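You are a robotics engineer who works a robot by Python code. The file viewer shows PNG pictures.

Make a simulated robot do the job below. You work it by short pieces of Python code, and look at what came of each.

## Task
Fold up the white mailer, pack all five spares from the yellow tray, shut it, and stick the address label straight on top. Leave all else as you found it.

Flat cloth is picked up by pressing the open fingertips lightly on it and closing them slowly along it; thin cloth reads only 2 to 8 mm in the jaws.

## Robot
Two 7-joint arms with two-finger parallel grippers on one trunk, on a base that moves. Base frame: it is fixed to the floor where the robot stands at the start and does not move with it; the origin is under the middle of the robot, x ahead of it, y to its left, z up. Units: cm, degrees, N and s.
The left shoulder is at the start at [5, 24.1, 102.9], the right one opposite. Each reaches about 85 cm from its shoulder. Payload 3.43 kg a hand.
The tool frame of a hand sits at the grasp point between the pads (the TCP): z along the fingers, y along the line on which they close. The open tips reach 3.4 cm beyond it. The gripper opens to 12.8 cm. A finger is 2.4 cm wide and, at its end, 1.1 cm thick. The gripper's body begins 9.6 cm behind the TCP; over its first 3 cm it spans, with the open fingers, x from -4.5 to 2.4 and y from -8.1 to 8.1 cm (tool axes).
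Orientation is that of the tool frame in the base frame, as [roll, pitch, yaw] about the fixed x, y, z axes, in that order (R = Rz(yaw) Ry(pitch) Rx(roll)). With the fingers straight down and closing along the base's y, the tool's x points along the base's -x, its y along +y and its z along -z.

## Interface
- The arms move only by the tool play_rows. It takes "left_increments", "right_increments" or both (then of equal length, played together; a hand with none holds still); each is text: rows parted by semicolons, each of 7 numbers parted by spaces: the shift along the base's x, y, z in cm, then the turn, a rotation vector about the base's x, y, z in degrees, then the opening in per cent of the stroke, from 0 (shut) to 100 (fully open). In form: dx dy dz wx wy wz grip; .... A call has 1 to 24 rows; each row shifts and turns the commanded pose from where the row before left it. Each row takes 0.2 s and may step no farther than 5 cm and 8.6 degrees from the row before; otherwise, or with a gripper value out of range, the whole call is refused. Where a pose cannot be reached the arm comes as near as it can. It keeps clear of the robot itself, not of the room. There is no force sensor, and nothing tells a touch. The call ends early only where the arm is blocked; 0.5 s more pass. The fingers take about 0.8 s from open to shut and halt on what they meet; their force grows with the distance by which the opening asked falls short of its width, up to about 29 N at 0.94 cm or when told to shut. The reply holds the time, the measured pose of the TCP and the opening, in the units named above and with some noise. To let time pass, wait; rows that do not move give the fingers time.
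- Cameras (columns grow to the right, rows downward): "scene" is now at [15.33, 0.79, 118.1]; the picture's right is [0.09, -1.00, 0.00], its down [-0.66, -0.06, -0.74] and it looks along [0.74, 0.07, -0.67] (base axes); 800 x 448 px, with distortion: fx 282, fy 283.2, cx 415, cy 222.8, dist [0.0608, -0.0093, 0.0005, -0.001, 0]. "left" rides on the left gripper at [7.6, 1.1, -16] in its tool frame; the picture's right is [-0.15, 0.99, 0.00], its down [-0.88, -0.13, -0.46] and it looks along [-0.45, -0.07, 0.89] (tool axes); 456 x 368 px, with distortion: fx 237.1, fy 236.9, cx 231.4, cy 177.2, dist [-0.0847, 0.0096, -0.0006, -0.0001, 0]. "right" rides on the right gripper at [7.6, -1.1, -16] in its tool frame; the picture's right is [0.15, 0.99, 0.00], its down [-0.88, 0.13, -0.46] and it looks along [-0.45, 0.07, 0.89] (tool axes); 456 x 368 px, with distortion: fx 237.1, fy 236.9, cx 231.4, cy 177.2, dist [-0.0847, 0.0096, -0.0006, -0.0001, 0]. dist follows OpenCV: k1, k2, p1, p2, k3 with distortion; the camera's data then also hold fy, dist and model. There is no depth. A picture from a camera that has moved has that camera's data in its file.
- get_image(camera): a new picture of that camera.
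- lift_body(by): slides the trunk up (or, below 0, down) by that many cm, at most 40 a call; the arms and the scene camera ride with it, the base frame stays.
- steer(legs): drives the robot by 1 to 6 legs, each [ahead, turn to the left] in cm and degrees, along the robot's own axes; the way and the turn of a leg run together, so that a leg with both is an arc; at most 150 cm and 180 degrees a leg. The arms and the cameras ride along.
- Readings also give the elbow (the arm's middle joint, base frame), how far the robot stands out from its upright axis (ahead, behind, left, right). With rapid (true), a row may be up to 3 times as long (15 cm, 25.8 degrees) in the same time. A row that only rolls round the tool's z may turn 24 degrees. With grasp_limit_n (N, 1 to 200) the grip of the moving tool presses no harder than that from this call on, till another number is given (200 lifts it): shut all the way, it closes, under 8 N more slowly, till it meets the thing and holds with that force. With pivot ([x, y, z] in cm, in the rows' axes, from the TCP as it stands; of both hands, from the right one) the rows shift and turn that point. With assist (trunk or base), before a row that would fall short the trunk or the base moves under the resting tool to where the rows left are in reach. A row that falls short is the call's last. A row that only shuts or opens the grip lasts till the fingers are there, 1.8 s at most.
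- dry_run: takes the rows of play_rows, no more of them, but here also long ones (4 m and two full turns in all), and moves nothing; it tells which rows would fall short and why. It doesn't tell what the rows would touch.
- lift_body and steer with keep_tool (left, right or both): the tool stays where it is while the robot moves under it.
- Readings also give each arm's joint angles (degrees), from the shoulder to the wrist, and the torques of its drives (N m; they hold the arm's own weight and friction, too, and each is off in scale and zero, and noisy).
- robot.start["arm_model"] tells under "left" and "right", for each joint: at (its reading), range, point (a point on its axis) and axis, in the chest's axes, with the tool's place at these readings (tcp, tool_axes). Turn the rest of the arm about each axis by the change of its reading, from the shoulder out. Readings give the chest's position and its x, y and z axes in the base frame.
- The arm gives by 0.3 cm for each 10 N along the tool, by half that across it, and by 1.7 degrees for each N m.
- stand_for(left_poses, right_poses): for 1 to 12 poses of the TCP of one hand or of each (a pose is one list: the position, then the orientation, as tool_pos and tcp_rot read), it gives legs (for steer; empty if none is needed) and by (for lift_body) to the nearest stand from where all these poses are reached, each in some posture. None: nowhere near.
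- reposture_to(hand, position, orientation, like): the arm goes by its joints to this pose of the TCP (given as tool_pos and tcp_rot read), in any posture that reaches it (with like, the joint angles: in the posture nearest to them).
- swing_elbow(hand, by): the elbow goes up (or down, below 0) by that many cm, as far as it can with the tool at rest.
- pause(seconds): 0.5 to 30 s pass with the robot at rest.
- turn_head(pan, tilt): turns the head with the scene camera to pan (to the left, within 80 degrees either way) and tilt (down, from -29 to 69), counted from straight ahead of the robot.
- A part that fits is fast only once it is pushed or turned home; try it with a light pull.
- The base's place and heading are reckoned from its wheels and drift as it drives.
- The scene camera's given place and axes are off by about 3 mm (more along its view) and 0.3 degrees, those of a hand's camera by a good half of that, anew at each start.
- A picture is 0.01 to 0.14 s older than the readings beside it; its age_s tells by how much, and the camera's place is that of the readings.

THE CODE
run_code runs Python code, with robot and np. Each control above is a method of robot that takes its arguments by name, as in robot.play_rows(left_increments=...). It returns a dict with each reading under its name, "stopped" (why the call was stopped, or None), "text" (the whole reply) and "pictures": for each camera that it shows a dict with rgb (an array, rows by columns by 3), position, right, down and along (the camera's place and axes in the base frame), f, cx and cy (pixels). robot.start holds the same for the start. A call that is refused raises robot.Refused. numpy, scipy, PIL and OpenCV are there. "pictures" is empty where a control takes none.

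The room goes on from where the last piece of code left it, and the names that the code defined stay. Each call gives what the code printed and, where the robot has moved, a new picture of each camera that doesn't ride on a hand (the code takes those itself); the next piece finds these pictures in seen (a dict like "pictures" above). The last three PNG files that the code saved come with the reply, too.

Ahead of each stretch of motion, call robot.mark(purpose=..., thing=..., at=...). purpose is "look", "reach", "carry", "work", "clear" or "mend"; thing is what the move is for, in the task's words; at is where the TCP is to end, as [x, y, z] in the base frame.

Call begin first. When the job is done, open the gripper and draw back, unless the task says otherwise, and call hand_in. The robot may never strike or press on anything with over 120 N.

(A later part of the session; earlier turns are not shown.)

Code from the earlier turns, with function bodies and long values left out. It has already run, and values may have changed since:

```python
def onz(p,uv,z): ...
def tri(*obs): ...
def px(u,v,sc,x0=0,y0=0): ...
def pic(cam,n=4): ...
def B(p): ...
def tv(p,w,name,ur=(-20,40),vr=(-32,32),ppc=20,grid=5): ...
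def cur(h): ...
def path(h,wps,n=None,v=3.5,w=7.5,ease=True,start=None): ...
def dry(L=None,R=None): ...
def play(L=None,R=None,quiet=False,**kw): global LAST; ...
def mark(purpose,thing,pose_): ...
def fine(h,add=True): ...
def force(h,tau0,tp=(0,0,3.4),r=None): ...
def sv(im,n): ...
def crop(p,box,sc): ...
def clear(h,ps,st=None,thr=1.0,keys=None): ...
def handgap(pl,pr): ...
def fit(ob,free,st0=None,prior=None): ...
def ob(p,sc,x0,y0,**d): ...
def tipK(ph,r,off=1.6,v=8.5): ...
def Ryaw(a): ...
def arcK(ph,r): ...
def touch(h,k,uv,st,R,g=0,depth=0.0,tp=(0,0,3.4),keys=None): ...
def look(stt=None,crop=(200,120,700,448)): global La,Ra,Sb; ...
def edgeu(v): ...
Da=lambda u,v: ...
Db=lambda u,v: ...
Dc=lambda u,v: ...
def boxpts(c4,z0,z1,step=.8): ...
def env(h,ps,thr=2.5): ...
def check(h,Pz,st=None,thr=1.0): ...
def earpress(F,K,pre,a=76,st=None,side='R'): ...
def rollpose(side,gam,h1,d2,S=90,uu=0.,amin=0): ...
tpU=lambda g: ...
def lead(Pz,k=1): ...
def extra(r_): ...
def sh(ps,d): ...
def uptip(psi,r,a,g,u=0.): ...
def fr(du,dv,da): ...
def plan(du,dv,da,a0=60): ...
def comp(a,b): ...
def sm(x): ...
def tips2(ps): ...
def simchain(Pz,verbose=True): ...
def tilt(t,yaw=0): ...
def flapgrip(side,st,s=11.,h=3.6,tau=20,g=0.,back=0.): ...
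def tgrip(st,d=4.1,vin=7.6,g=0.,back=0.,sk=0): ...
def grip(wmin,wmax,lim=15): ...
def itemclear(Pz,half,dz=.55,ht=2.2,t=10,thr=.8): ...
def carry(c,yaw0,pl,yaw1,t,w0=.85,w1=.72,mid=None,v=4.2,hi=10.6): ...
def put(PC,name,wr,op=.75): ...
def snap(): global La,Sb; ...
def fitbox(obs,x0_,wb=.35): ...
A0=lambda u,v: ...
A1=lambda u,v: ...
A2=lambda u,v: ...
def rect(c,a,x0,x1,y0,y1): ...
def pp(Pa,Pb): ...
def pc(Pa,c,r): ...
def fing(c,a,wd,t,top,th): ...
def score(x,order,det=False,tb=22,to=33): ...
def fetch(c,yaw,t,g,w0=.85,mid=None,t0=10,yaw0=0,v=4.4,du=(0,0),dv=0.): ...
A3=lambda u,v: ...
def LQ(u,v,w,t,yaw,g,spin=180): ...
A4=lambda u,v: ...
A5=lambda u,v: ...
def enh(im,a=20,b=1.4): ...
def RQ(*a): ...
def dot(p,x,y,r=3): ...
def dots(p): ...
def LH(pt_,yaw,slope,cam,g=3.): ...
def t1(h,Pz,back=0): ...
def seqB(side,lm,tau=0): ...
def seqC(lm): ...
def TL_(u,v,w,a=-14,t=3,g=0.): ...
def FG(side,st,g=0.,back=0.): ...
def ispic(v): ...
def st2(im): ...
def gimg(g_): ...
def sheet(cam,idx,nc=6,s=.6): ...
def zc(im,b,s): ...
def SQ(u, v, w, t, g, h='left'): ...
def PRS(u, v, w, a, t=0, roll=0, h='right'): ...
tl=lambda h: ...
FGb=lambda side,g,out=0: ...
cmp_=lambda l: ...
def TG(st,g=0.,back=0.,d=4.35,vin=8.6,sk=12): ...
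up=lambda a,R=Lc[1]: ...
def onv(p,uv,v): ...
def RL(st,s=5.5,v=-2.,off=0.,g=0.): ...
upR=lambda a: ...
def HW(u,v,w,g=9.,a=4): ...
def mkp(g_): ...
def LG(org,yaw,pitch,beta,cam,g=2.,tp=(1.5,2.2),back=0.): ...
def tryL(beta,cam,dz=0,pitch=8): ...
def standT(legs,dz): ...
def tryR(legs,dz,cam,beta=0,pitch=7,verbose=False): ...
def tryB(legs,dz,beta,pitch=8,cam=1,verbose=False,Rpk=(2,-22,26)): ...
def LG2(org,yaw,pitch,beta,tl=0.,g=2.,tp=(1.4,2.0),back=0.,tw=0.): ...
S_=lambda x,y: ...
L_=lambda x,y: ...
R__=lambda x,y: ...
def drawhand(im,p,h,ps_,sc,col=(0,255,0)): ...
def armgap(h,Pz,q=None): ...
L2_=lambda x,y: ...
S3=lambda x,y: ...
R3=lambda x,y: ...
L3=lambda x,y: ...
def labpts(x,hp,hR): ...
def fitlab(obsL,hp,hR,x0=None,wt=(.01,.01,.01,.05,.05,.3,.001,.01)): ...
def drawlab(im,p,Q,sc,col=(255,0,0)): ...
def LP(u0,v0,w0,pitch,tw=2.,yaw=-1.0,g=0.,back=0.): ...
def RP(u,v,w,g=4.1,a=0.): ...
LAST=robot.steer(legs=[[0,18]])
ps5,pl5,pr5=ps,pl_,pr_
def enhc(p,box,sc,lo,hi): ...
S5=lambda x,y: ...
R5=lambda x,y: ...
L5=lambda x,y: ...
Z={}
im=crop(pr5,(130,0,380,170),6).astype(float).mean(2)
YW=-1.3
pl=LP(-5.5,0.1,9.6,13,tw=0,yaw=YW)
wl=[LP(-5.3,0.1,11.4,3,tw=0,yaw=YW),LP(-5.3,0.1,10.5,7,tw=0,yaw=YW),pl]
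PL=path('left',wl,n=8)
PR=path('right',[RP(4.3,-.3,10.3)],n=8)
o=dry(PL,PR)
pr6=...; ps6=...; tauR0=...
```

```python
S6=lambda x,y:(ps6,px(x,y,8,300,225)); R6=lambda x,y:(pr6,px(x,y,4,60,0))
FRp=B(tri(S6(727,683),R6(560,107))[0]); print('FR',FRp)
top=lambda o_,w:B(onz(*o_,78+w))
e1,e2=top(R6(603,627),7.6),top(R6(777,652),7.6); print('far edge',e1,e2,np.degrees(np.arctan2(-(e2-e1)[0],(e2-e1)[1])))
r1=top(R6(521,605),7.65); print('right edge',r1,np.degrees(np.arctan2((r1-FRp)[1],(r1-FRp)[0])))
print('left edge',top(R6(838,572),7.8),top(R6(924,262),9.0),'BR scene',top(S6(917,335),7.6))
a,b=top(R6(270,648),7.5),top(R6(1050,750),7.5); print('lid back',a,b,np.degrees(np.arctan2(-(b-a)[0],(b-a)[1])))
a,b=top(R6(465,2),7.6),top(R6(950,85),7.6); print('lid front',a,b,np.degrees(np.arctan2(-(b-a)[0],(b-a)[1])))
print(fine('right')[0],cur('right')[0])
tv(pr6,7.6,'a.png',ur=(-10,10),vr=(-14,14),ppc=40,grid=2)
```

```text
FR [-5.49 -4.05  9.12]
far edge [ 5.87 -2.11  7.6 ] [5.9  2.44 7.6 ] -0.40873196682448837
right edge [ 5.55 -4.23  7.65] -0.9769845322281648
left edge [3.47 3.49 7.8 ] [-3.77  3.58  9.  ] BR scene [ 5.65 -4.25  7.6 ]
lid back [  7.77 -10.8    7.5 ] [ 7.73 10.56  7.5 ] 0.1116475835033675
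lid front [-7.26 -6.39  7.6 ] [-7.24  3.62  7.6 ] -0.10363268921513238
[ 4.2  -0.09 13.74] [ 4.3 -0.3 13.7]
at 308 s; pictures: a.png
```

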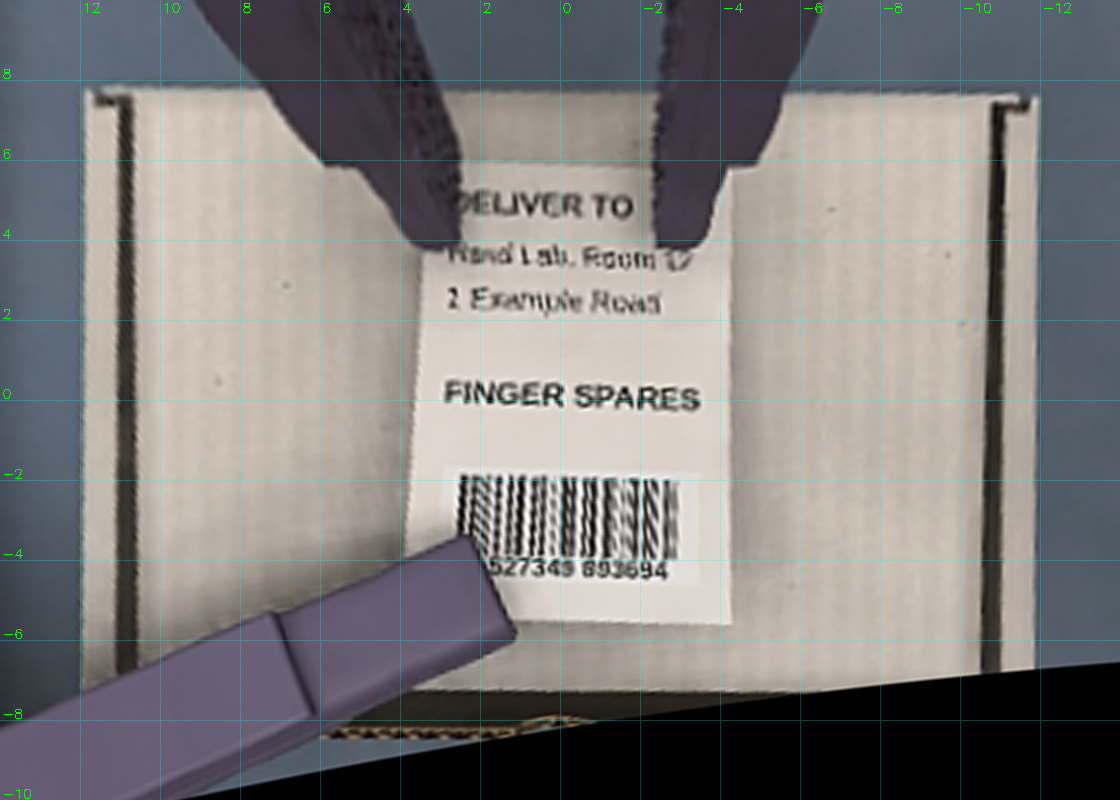

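```python
PR=[RP(4.55,-.55,w_) for w_ in(9.3,8.3,7.7,7.35,7.15)]
mark('work','address label',PR[-1])
play(None,PR)
print(force('right',tauR0),fine('right')[0][2]-3.4)
ps=pic('scene',8); pl_=pic('left',6); pr_=pic('right',6)
sv(crop(ps,(300,225,460,345),8),'a.png'); sv(crop(pr_,(60,0,420,240),4),'b.png'); sv(crop(pl_,(100,0,330,220),5),'c.png')
```

```text
left tcp [-5.82  4.48  9.72] err [0.05 0.01 0.01] rot err [ 0.27 -0.06  0.36] w 0.03 q [40.1, 65.0, -73.0, 95.4, -7.7, 48.9, -18.5] tau [7.53, 5.36, 5.86, 2.46, 0.48, 0.7, 0.15]
right tcp [ 4.49 -0.27 10.91] err [-0.06  0.28  0.36] rot err [ 0.1  -0.2   0.19] w 4.1 q [91.2, -9.8, -98.2, 51.8, -84.0, 84.0, -104.9] tau [10.78, 0.42, 2.41, -0.43, 0.14, 0.44, 0.04]
[1.27 1.56 7.03] 7.663109600237695
at 309 s; pictures: scene, a.png, b.png, c.png
```

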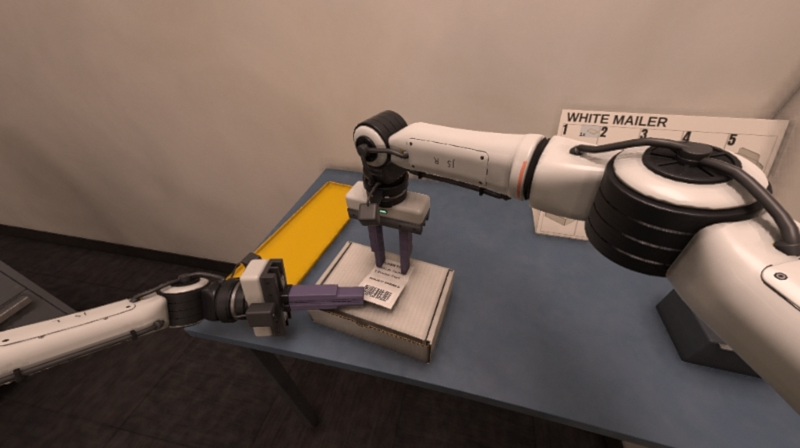

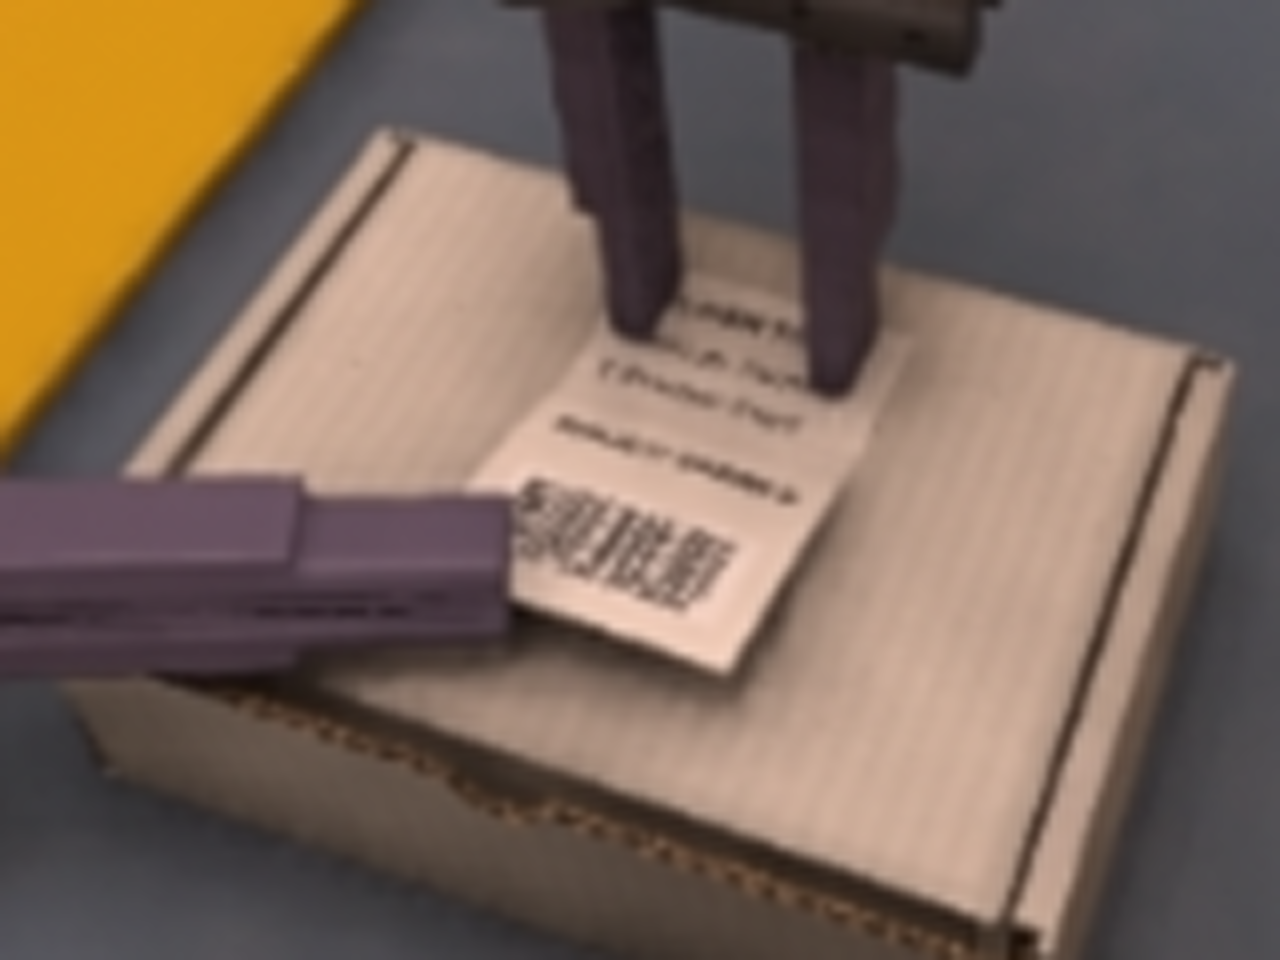

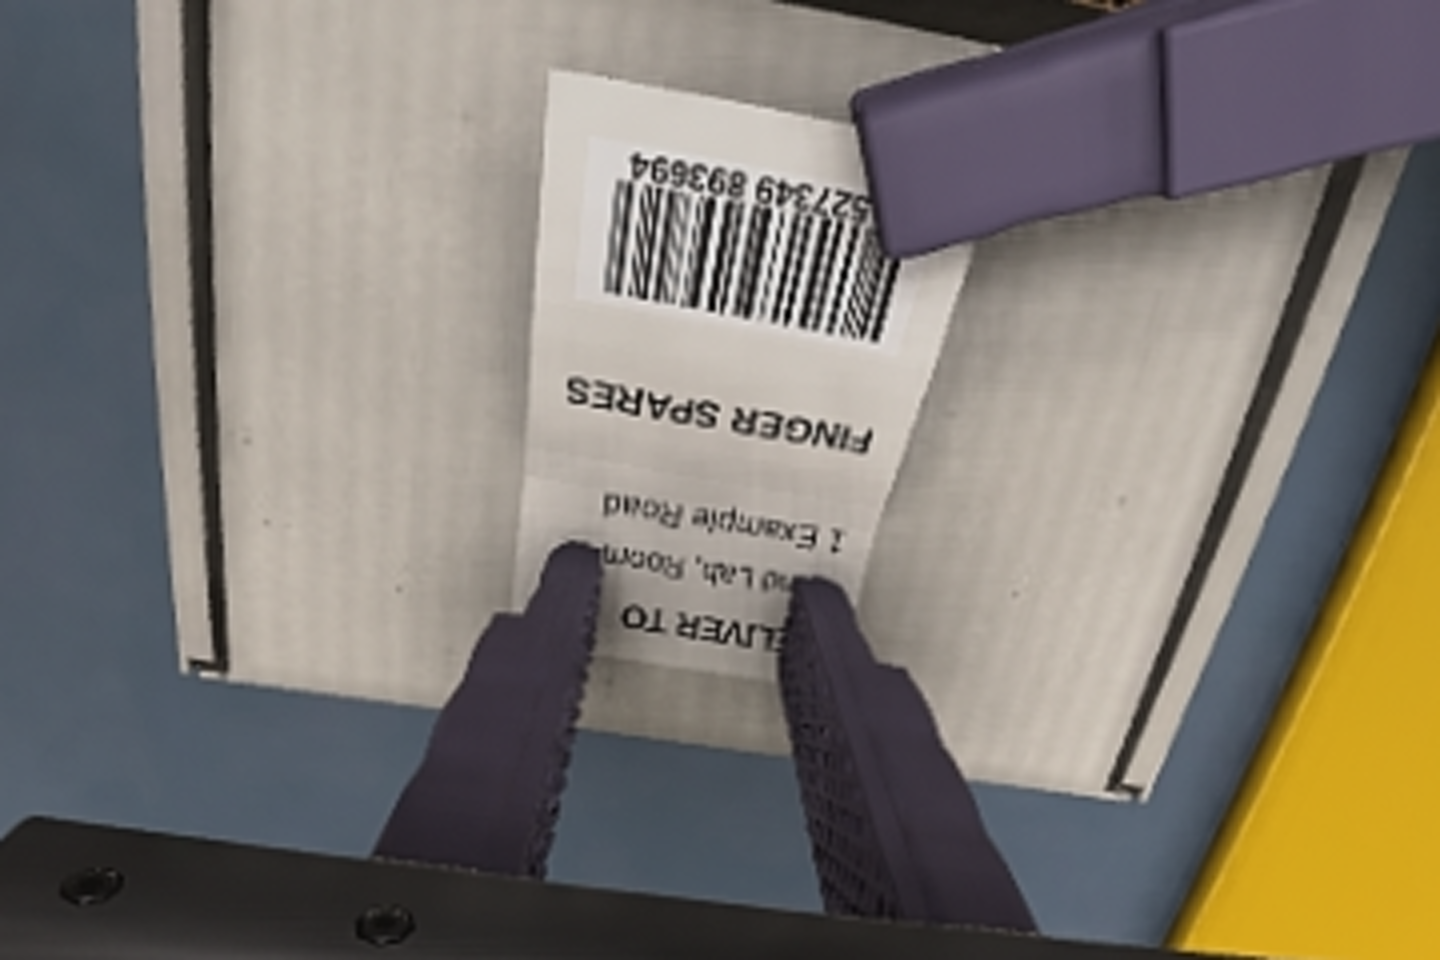

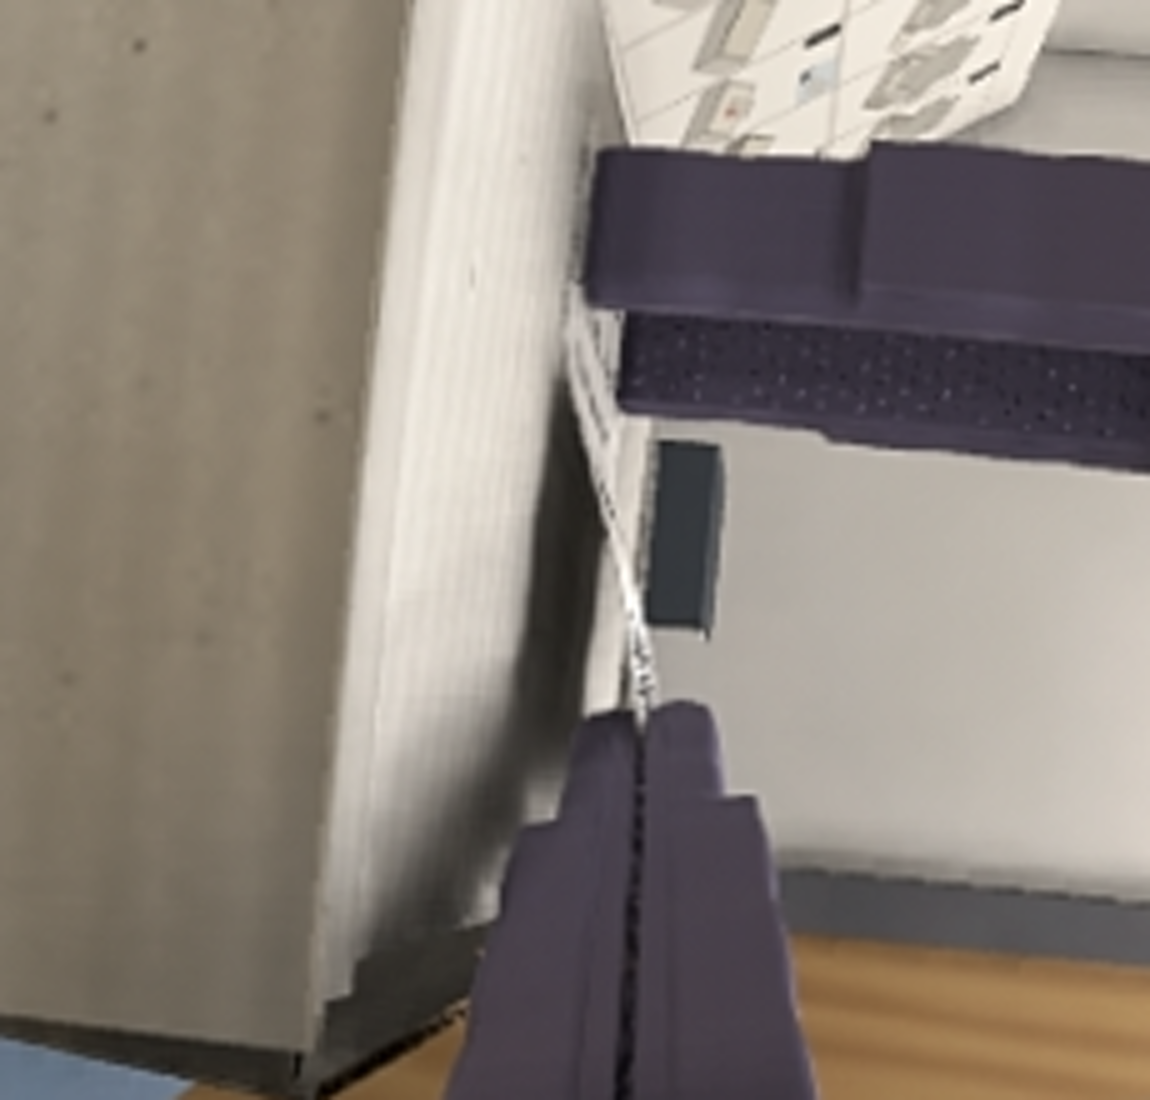

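```python
LQ=lambda dw,g,back,p=13:LP(-5.5,0.1,9.6+dw,p,tw=0,yaw=YW,g=g,back=back)
PL=[LQ(0,.8,0),LQ(.2,.8,.5),LQ(.3,.8,1.6),LQ(.3,.8,3.2),LQ(.5,.8,5.2),LQ(1.2,1.2,7.6),LQ(2,2,9.8),LQ(2.4,2.5,11)]
check('left',PL,thr=.6); o=dry(PL)
if 'short' not in o['text']:
    mark('clear','address label',PL[-1])
    play(PL)
    print(force('right',tauR0))
    ps=pic('scene',8); pl_=pic('left',6); pr_=pic('right',6)
    sv(crop(ps,(280,225,460,365),7),'a.png'); sv(crop(pr_,(60,0,420,240),4),'b.png'); sv(crop(pl_,(80,0,330,220),5),'c.png')
```

```text
left 0 {'f-:lid': 0.01, 'f-:T': 0.3}
left 1 {'f-:lid': 0.27, 'f-:T': 0.5}
left 2 {'f-:lid': 0.45}
left 3 {'f-:lid': 0.57}
every row is in reach
left tcp [-10.26  14.53  13.38] err [0.09 0.08 0.18] rot err [-0.09 -0.    0.22] w 2.48 q [38.7, 77.4, -69.6, 90.6, -4.3, 66.0, -18.2] tau [6.97, 7.72, 6.22, 0.74, 0.63, 0.53, 0.16]
right tcp [ 4.46 -0.28 10.91] err [-0.09  0.27  0.36] rot err [ 0.   -0.2   0.09] w 4.1 q [91.2, -9.9, -98.3, 51.7, -83.9, 84.1, -104.9] tau [10.92, 0.75, 2.93, -1.08, -0.19, 0.04, -0.04]
[-0.3   0.31  7.35]
at 312 s; pictures: scene, a.png, b.png, c.png
```

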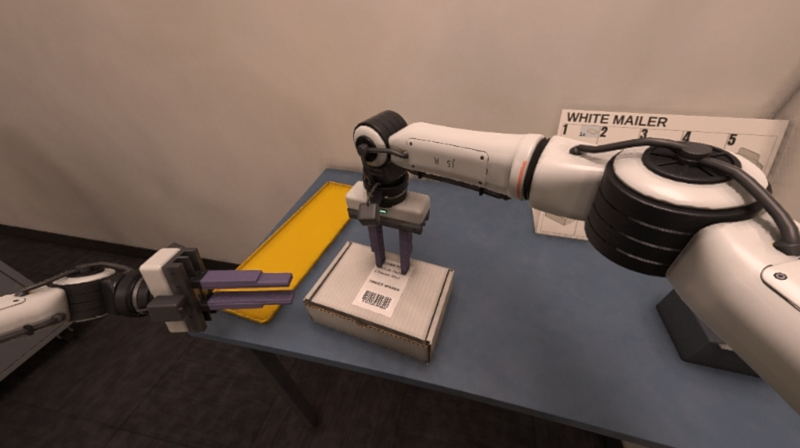

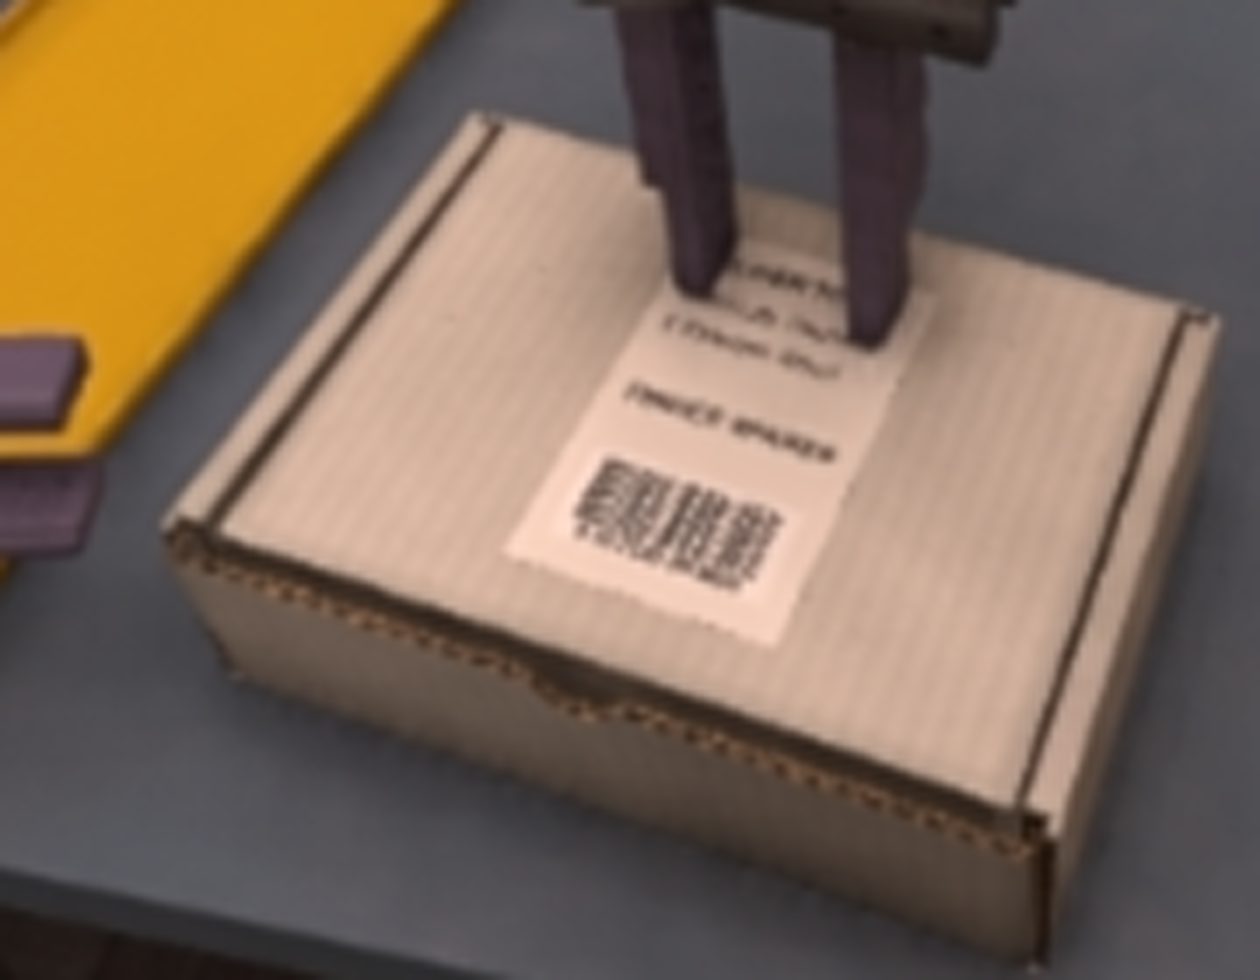

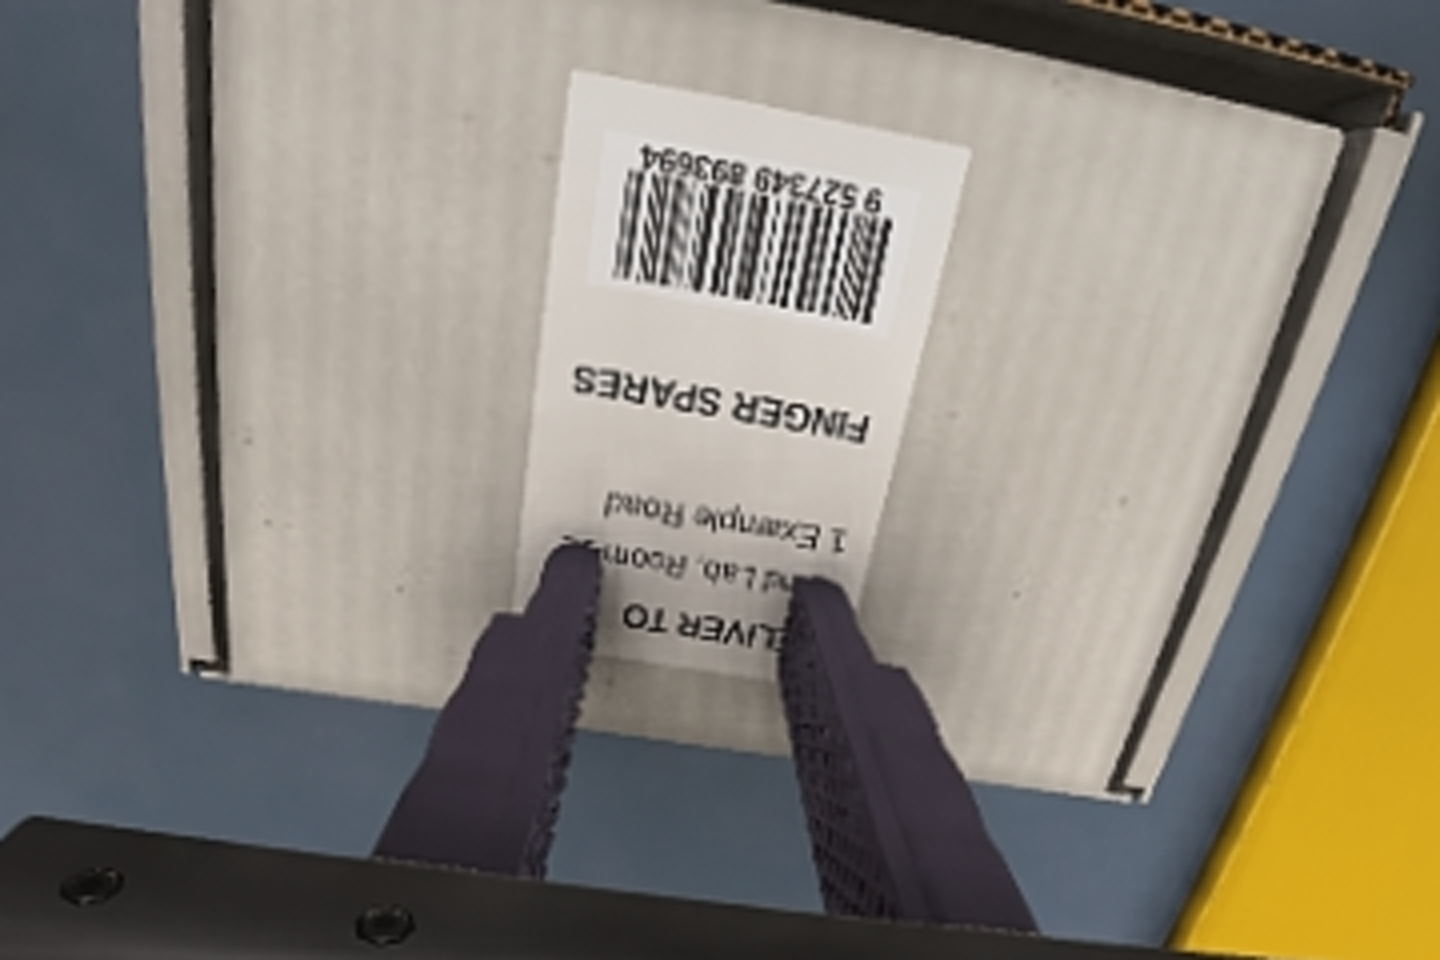

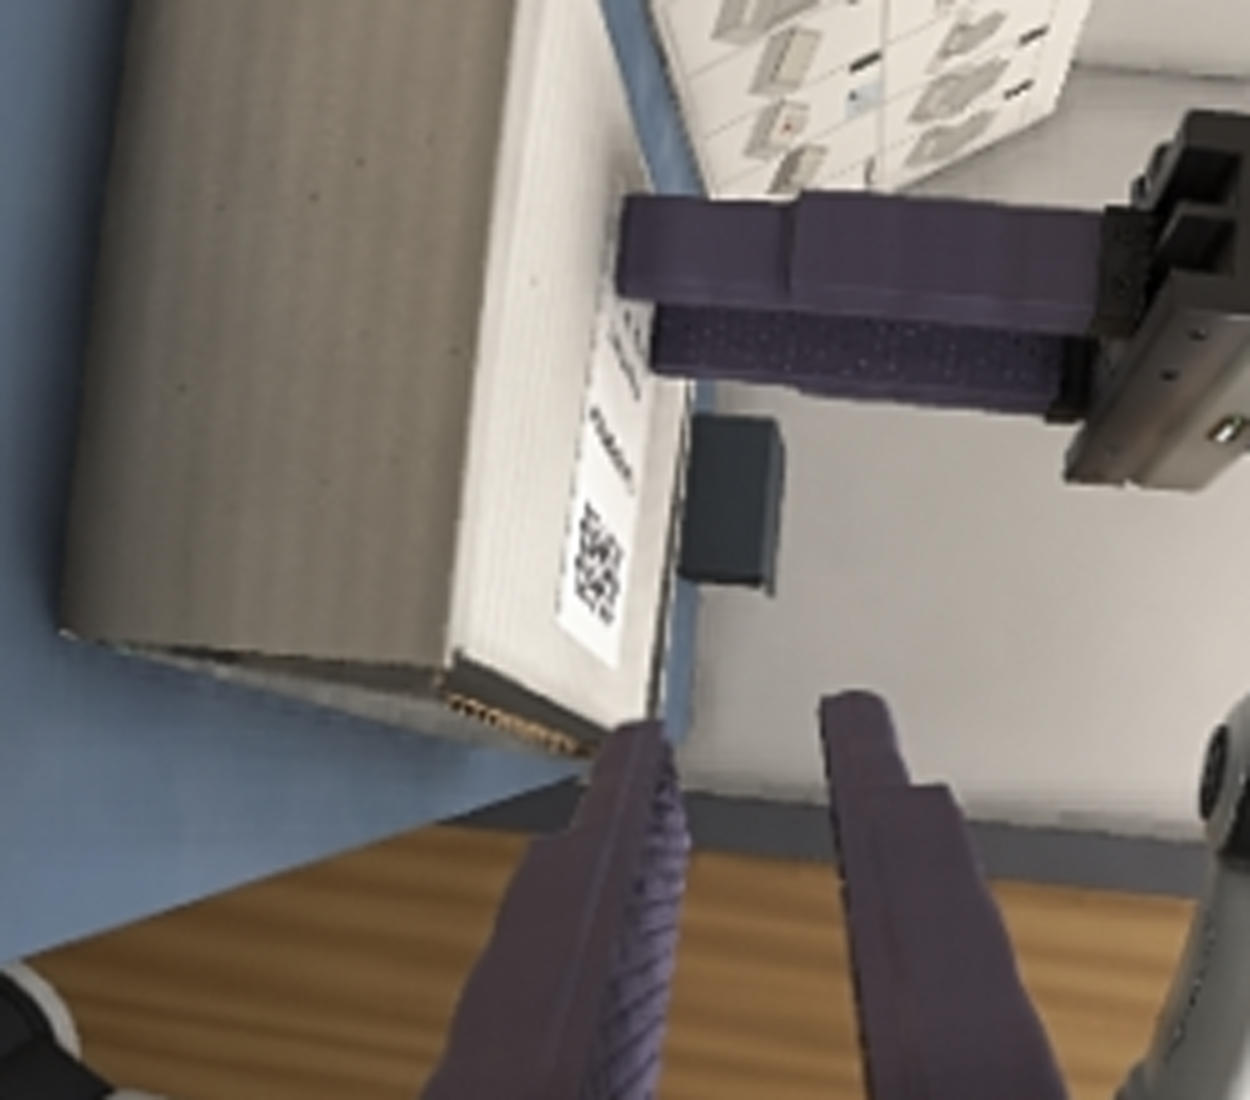

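```python
PR=[RP(4.55,-.55,7.0),RP(4.55,-.55,7.0),RP(4.55,-.55,7.9),RP(4.1,-.55,8.8),RP(2.4,-.55,9.1),RP(.6,-.5,8.8),RP(.25,-.5,7.9),RP(.25,-.5,7.3),RP(.25,-.5,6.95),RP(.25,-.5,6.95)]
o=dry(None,PR)
if 'short' not in o['text']:
    mark('work','address label',PR[-1])
    play(None,PR)
    print(force('right',tauR0),fine('right')[0][2]-3.4)
    ps=pic('scene',8); pl_=pic('left',6); pr_=pic('right',6)
    sv(crop(ps,(280,225,460,365),7),'a.png'); sv(crop(pr_,(60,0,420,240),4),'b.png'); sv(crop(pl_,(80,0,330,220),5),'c.png')
```

```text
every row is in reach
left tcp [-10.28  14.52  13.42] err [0.07 0.06 0.22] rot err [-0.09 -0.    0.22] w 2.48 q [38.7, 77.4, -69.6, 90.7, -4.3, 65.9, -18.1] tau [6.34, 7.36, 6.17, 0.5, 0.67, 0.48, 0.13]
right tcp [ 0.1  -0.44 10.85] err [-0.15  0.06  0.5 ] rot err [ 0.   -0.1   0.09] w 4.1 q [92.8, -7.5, -99.6, 63.8, -83.1, 82.3, -95.5] tau [10.43, 0.98, 2.88, -1.29, -0.41, -0.29, 0.01]
[-1.28 -0.97  9.29] 7.399987174625997
at 314 s; pictures: scene, a.png, b.png, c.png
```

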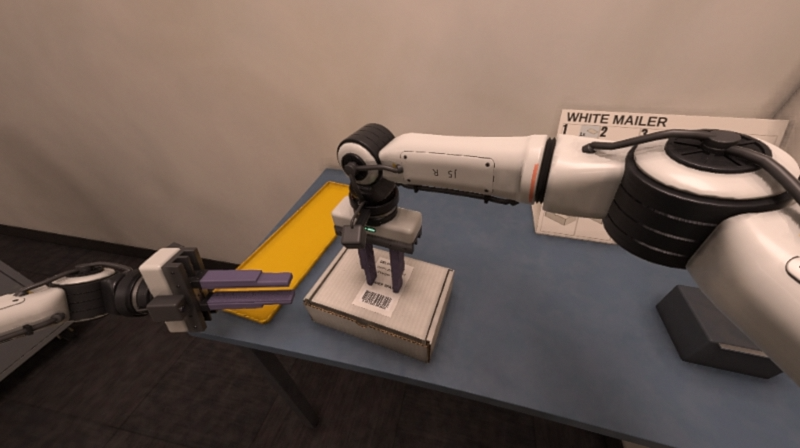

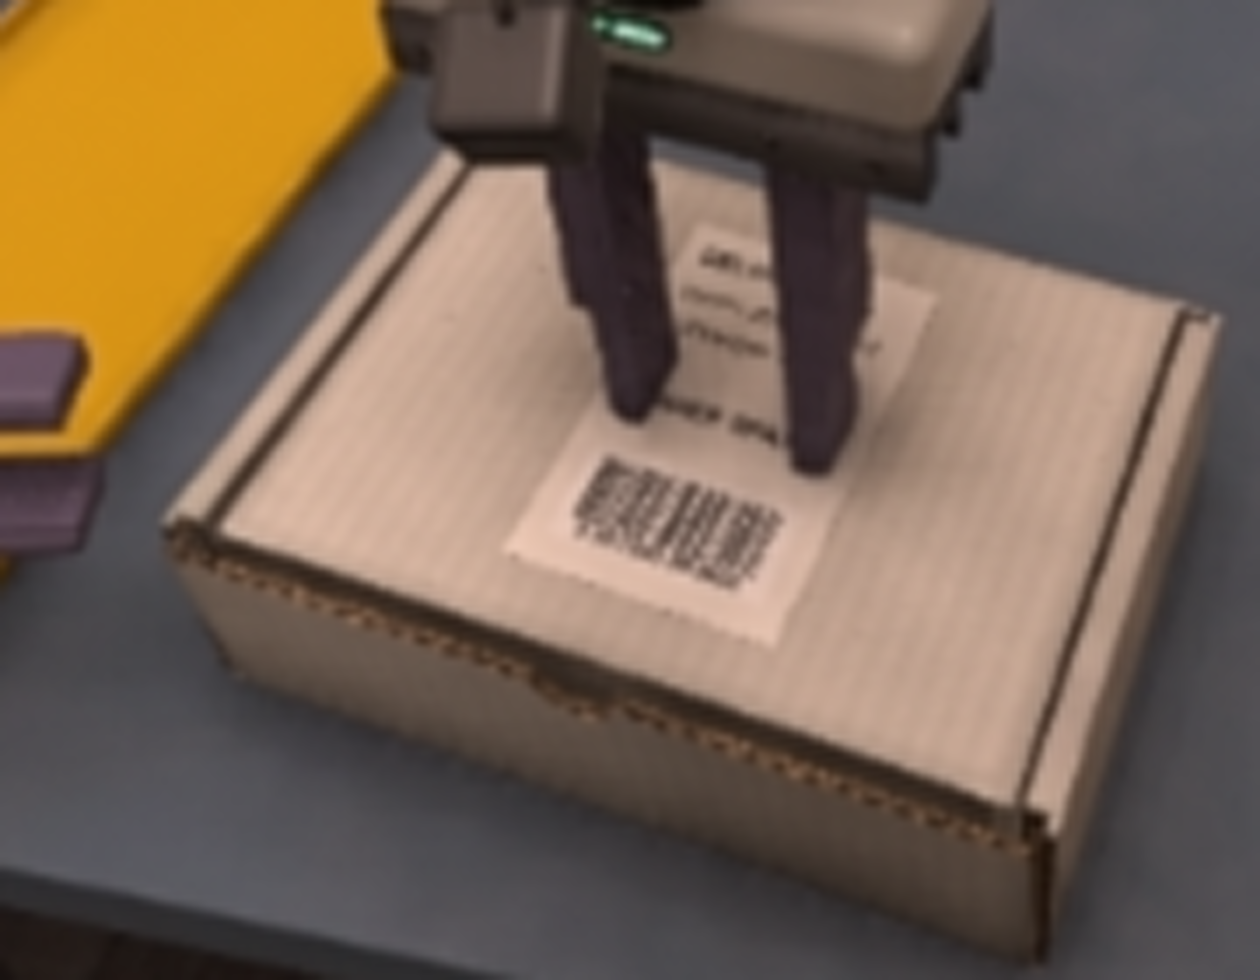

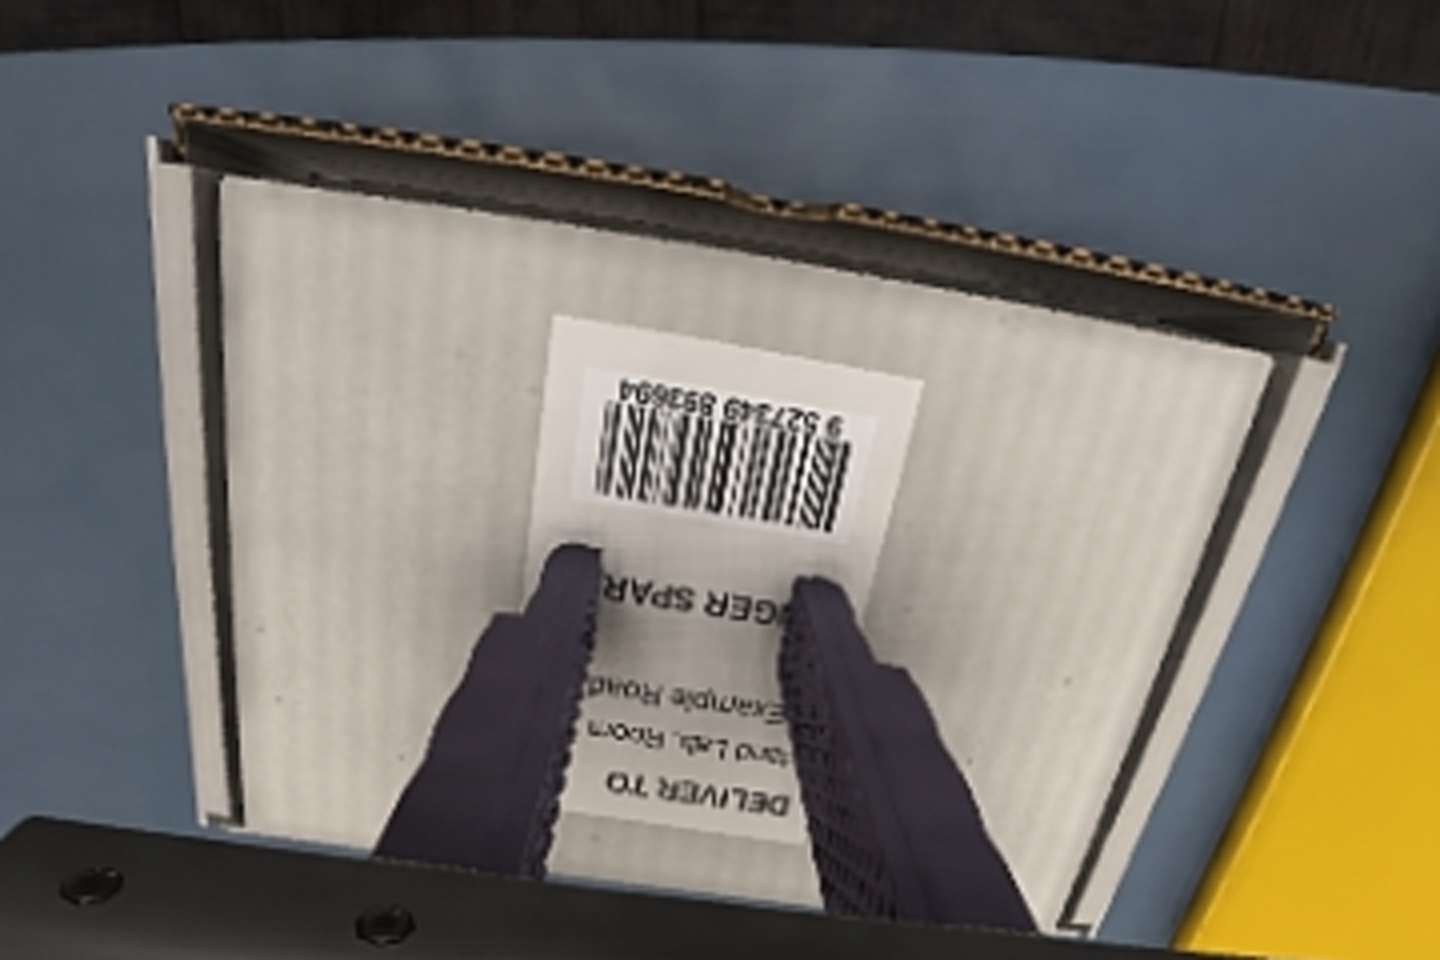

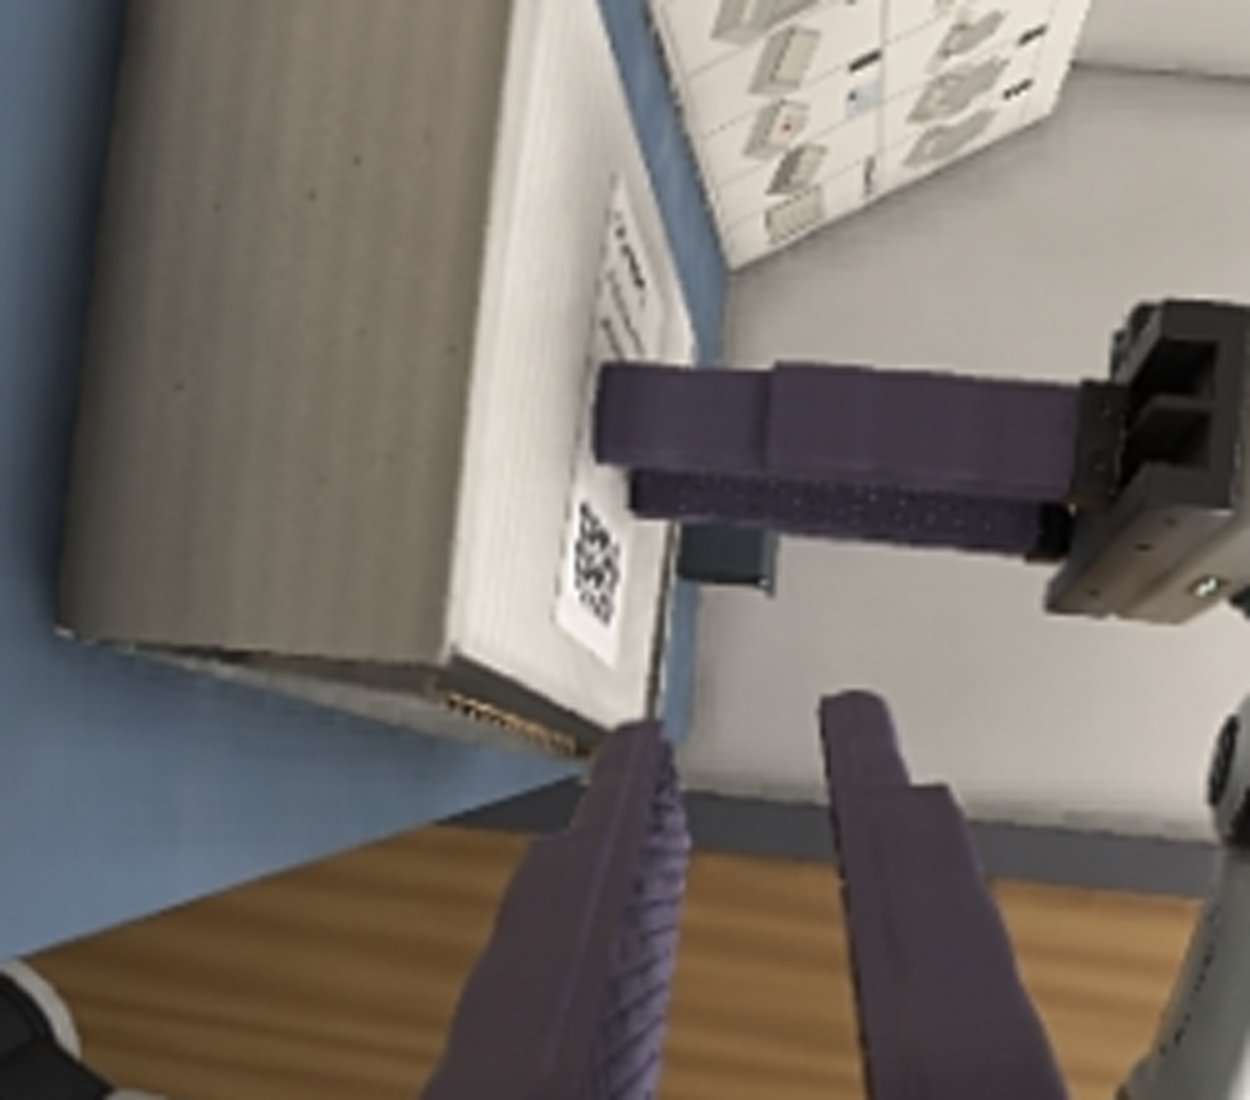

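```python
PR=[RP(.25,-.5,7.9),RP(-.2,-.5,8.8),RP(-1.8,-.45,9.1),RP(-3.4,-.4,8.8),RP(-3.75,-.4,7.9),RP(-3.75,-.4,7.2),RP(-3.75,-.4,6.8),RP(-3.75,-.4,6.8),RP(-3.75,-.4,6.8)]
o=dry(None,PR)
if 'short' not in o['text']:
    mark('work','address label',PR[-1])
    play(None,PR)
    print(force('right',tauR0),fine('right')[0][2]-3.4)
    ps=pic('scene',8); pl_=pic('left',6); pr_=pic('right',6); pl7=pl_; pr7=pr_; ps7=ps
    sv(crop(ps,(280,225,460,365),7),'a.png'); sv(crop(pr_,(60,0,420,240),4),'b.png'); sv(crop(pl_,(80,0,330,220),5),'c.png')
```

```text
every row is in reach
left tcp [-10.25  14.51  13.37] err [0.1  0.06 0.17] rot err [-0.09 -0.    0.22] w 2.48 q [38.7, 77.4, -69.6, 90.7, -4.3, 65.9, -18.1] tau [6.49, 8.02, 6.07, 0.8, 0.7, 0.48, 0.2]
right tcp [-3.71 -0.21 10.65] err [0.04 0.19 0.45] rot err [ 0.   -0.2   0.09] w 4.11 q [93.4, -7.3, -99.6, 72.1, -83.8, 81.6, -87.5] tau [9.98, 0.33, 3.24, -0.83, 0.01, -0.37, 0.04]
[ 0.44 -1.42  9.53] 7.2260955892439025
at 316 s; pictures: scene, a.png, b.png, c.png
```

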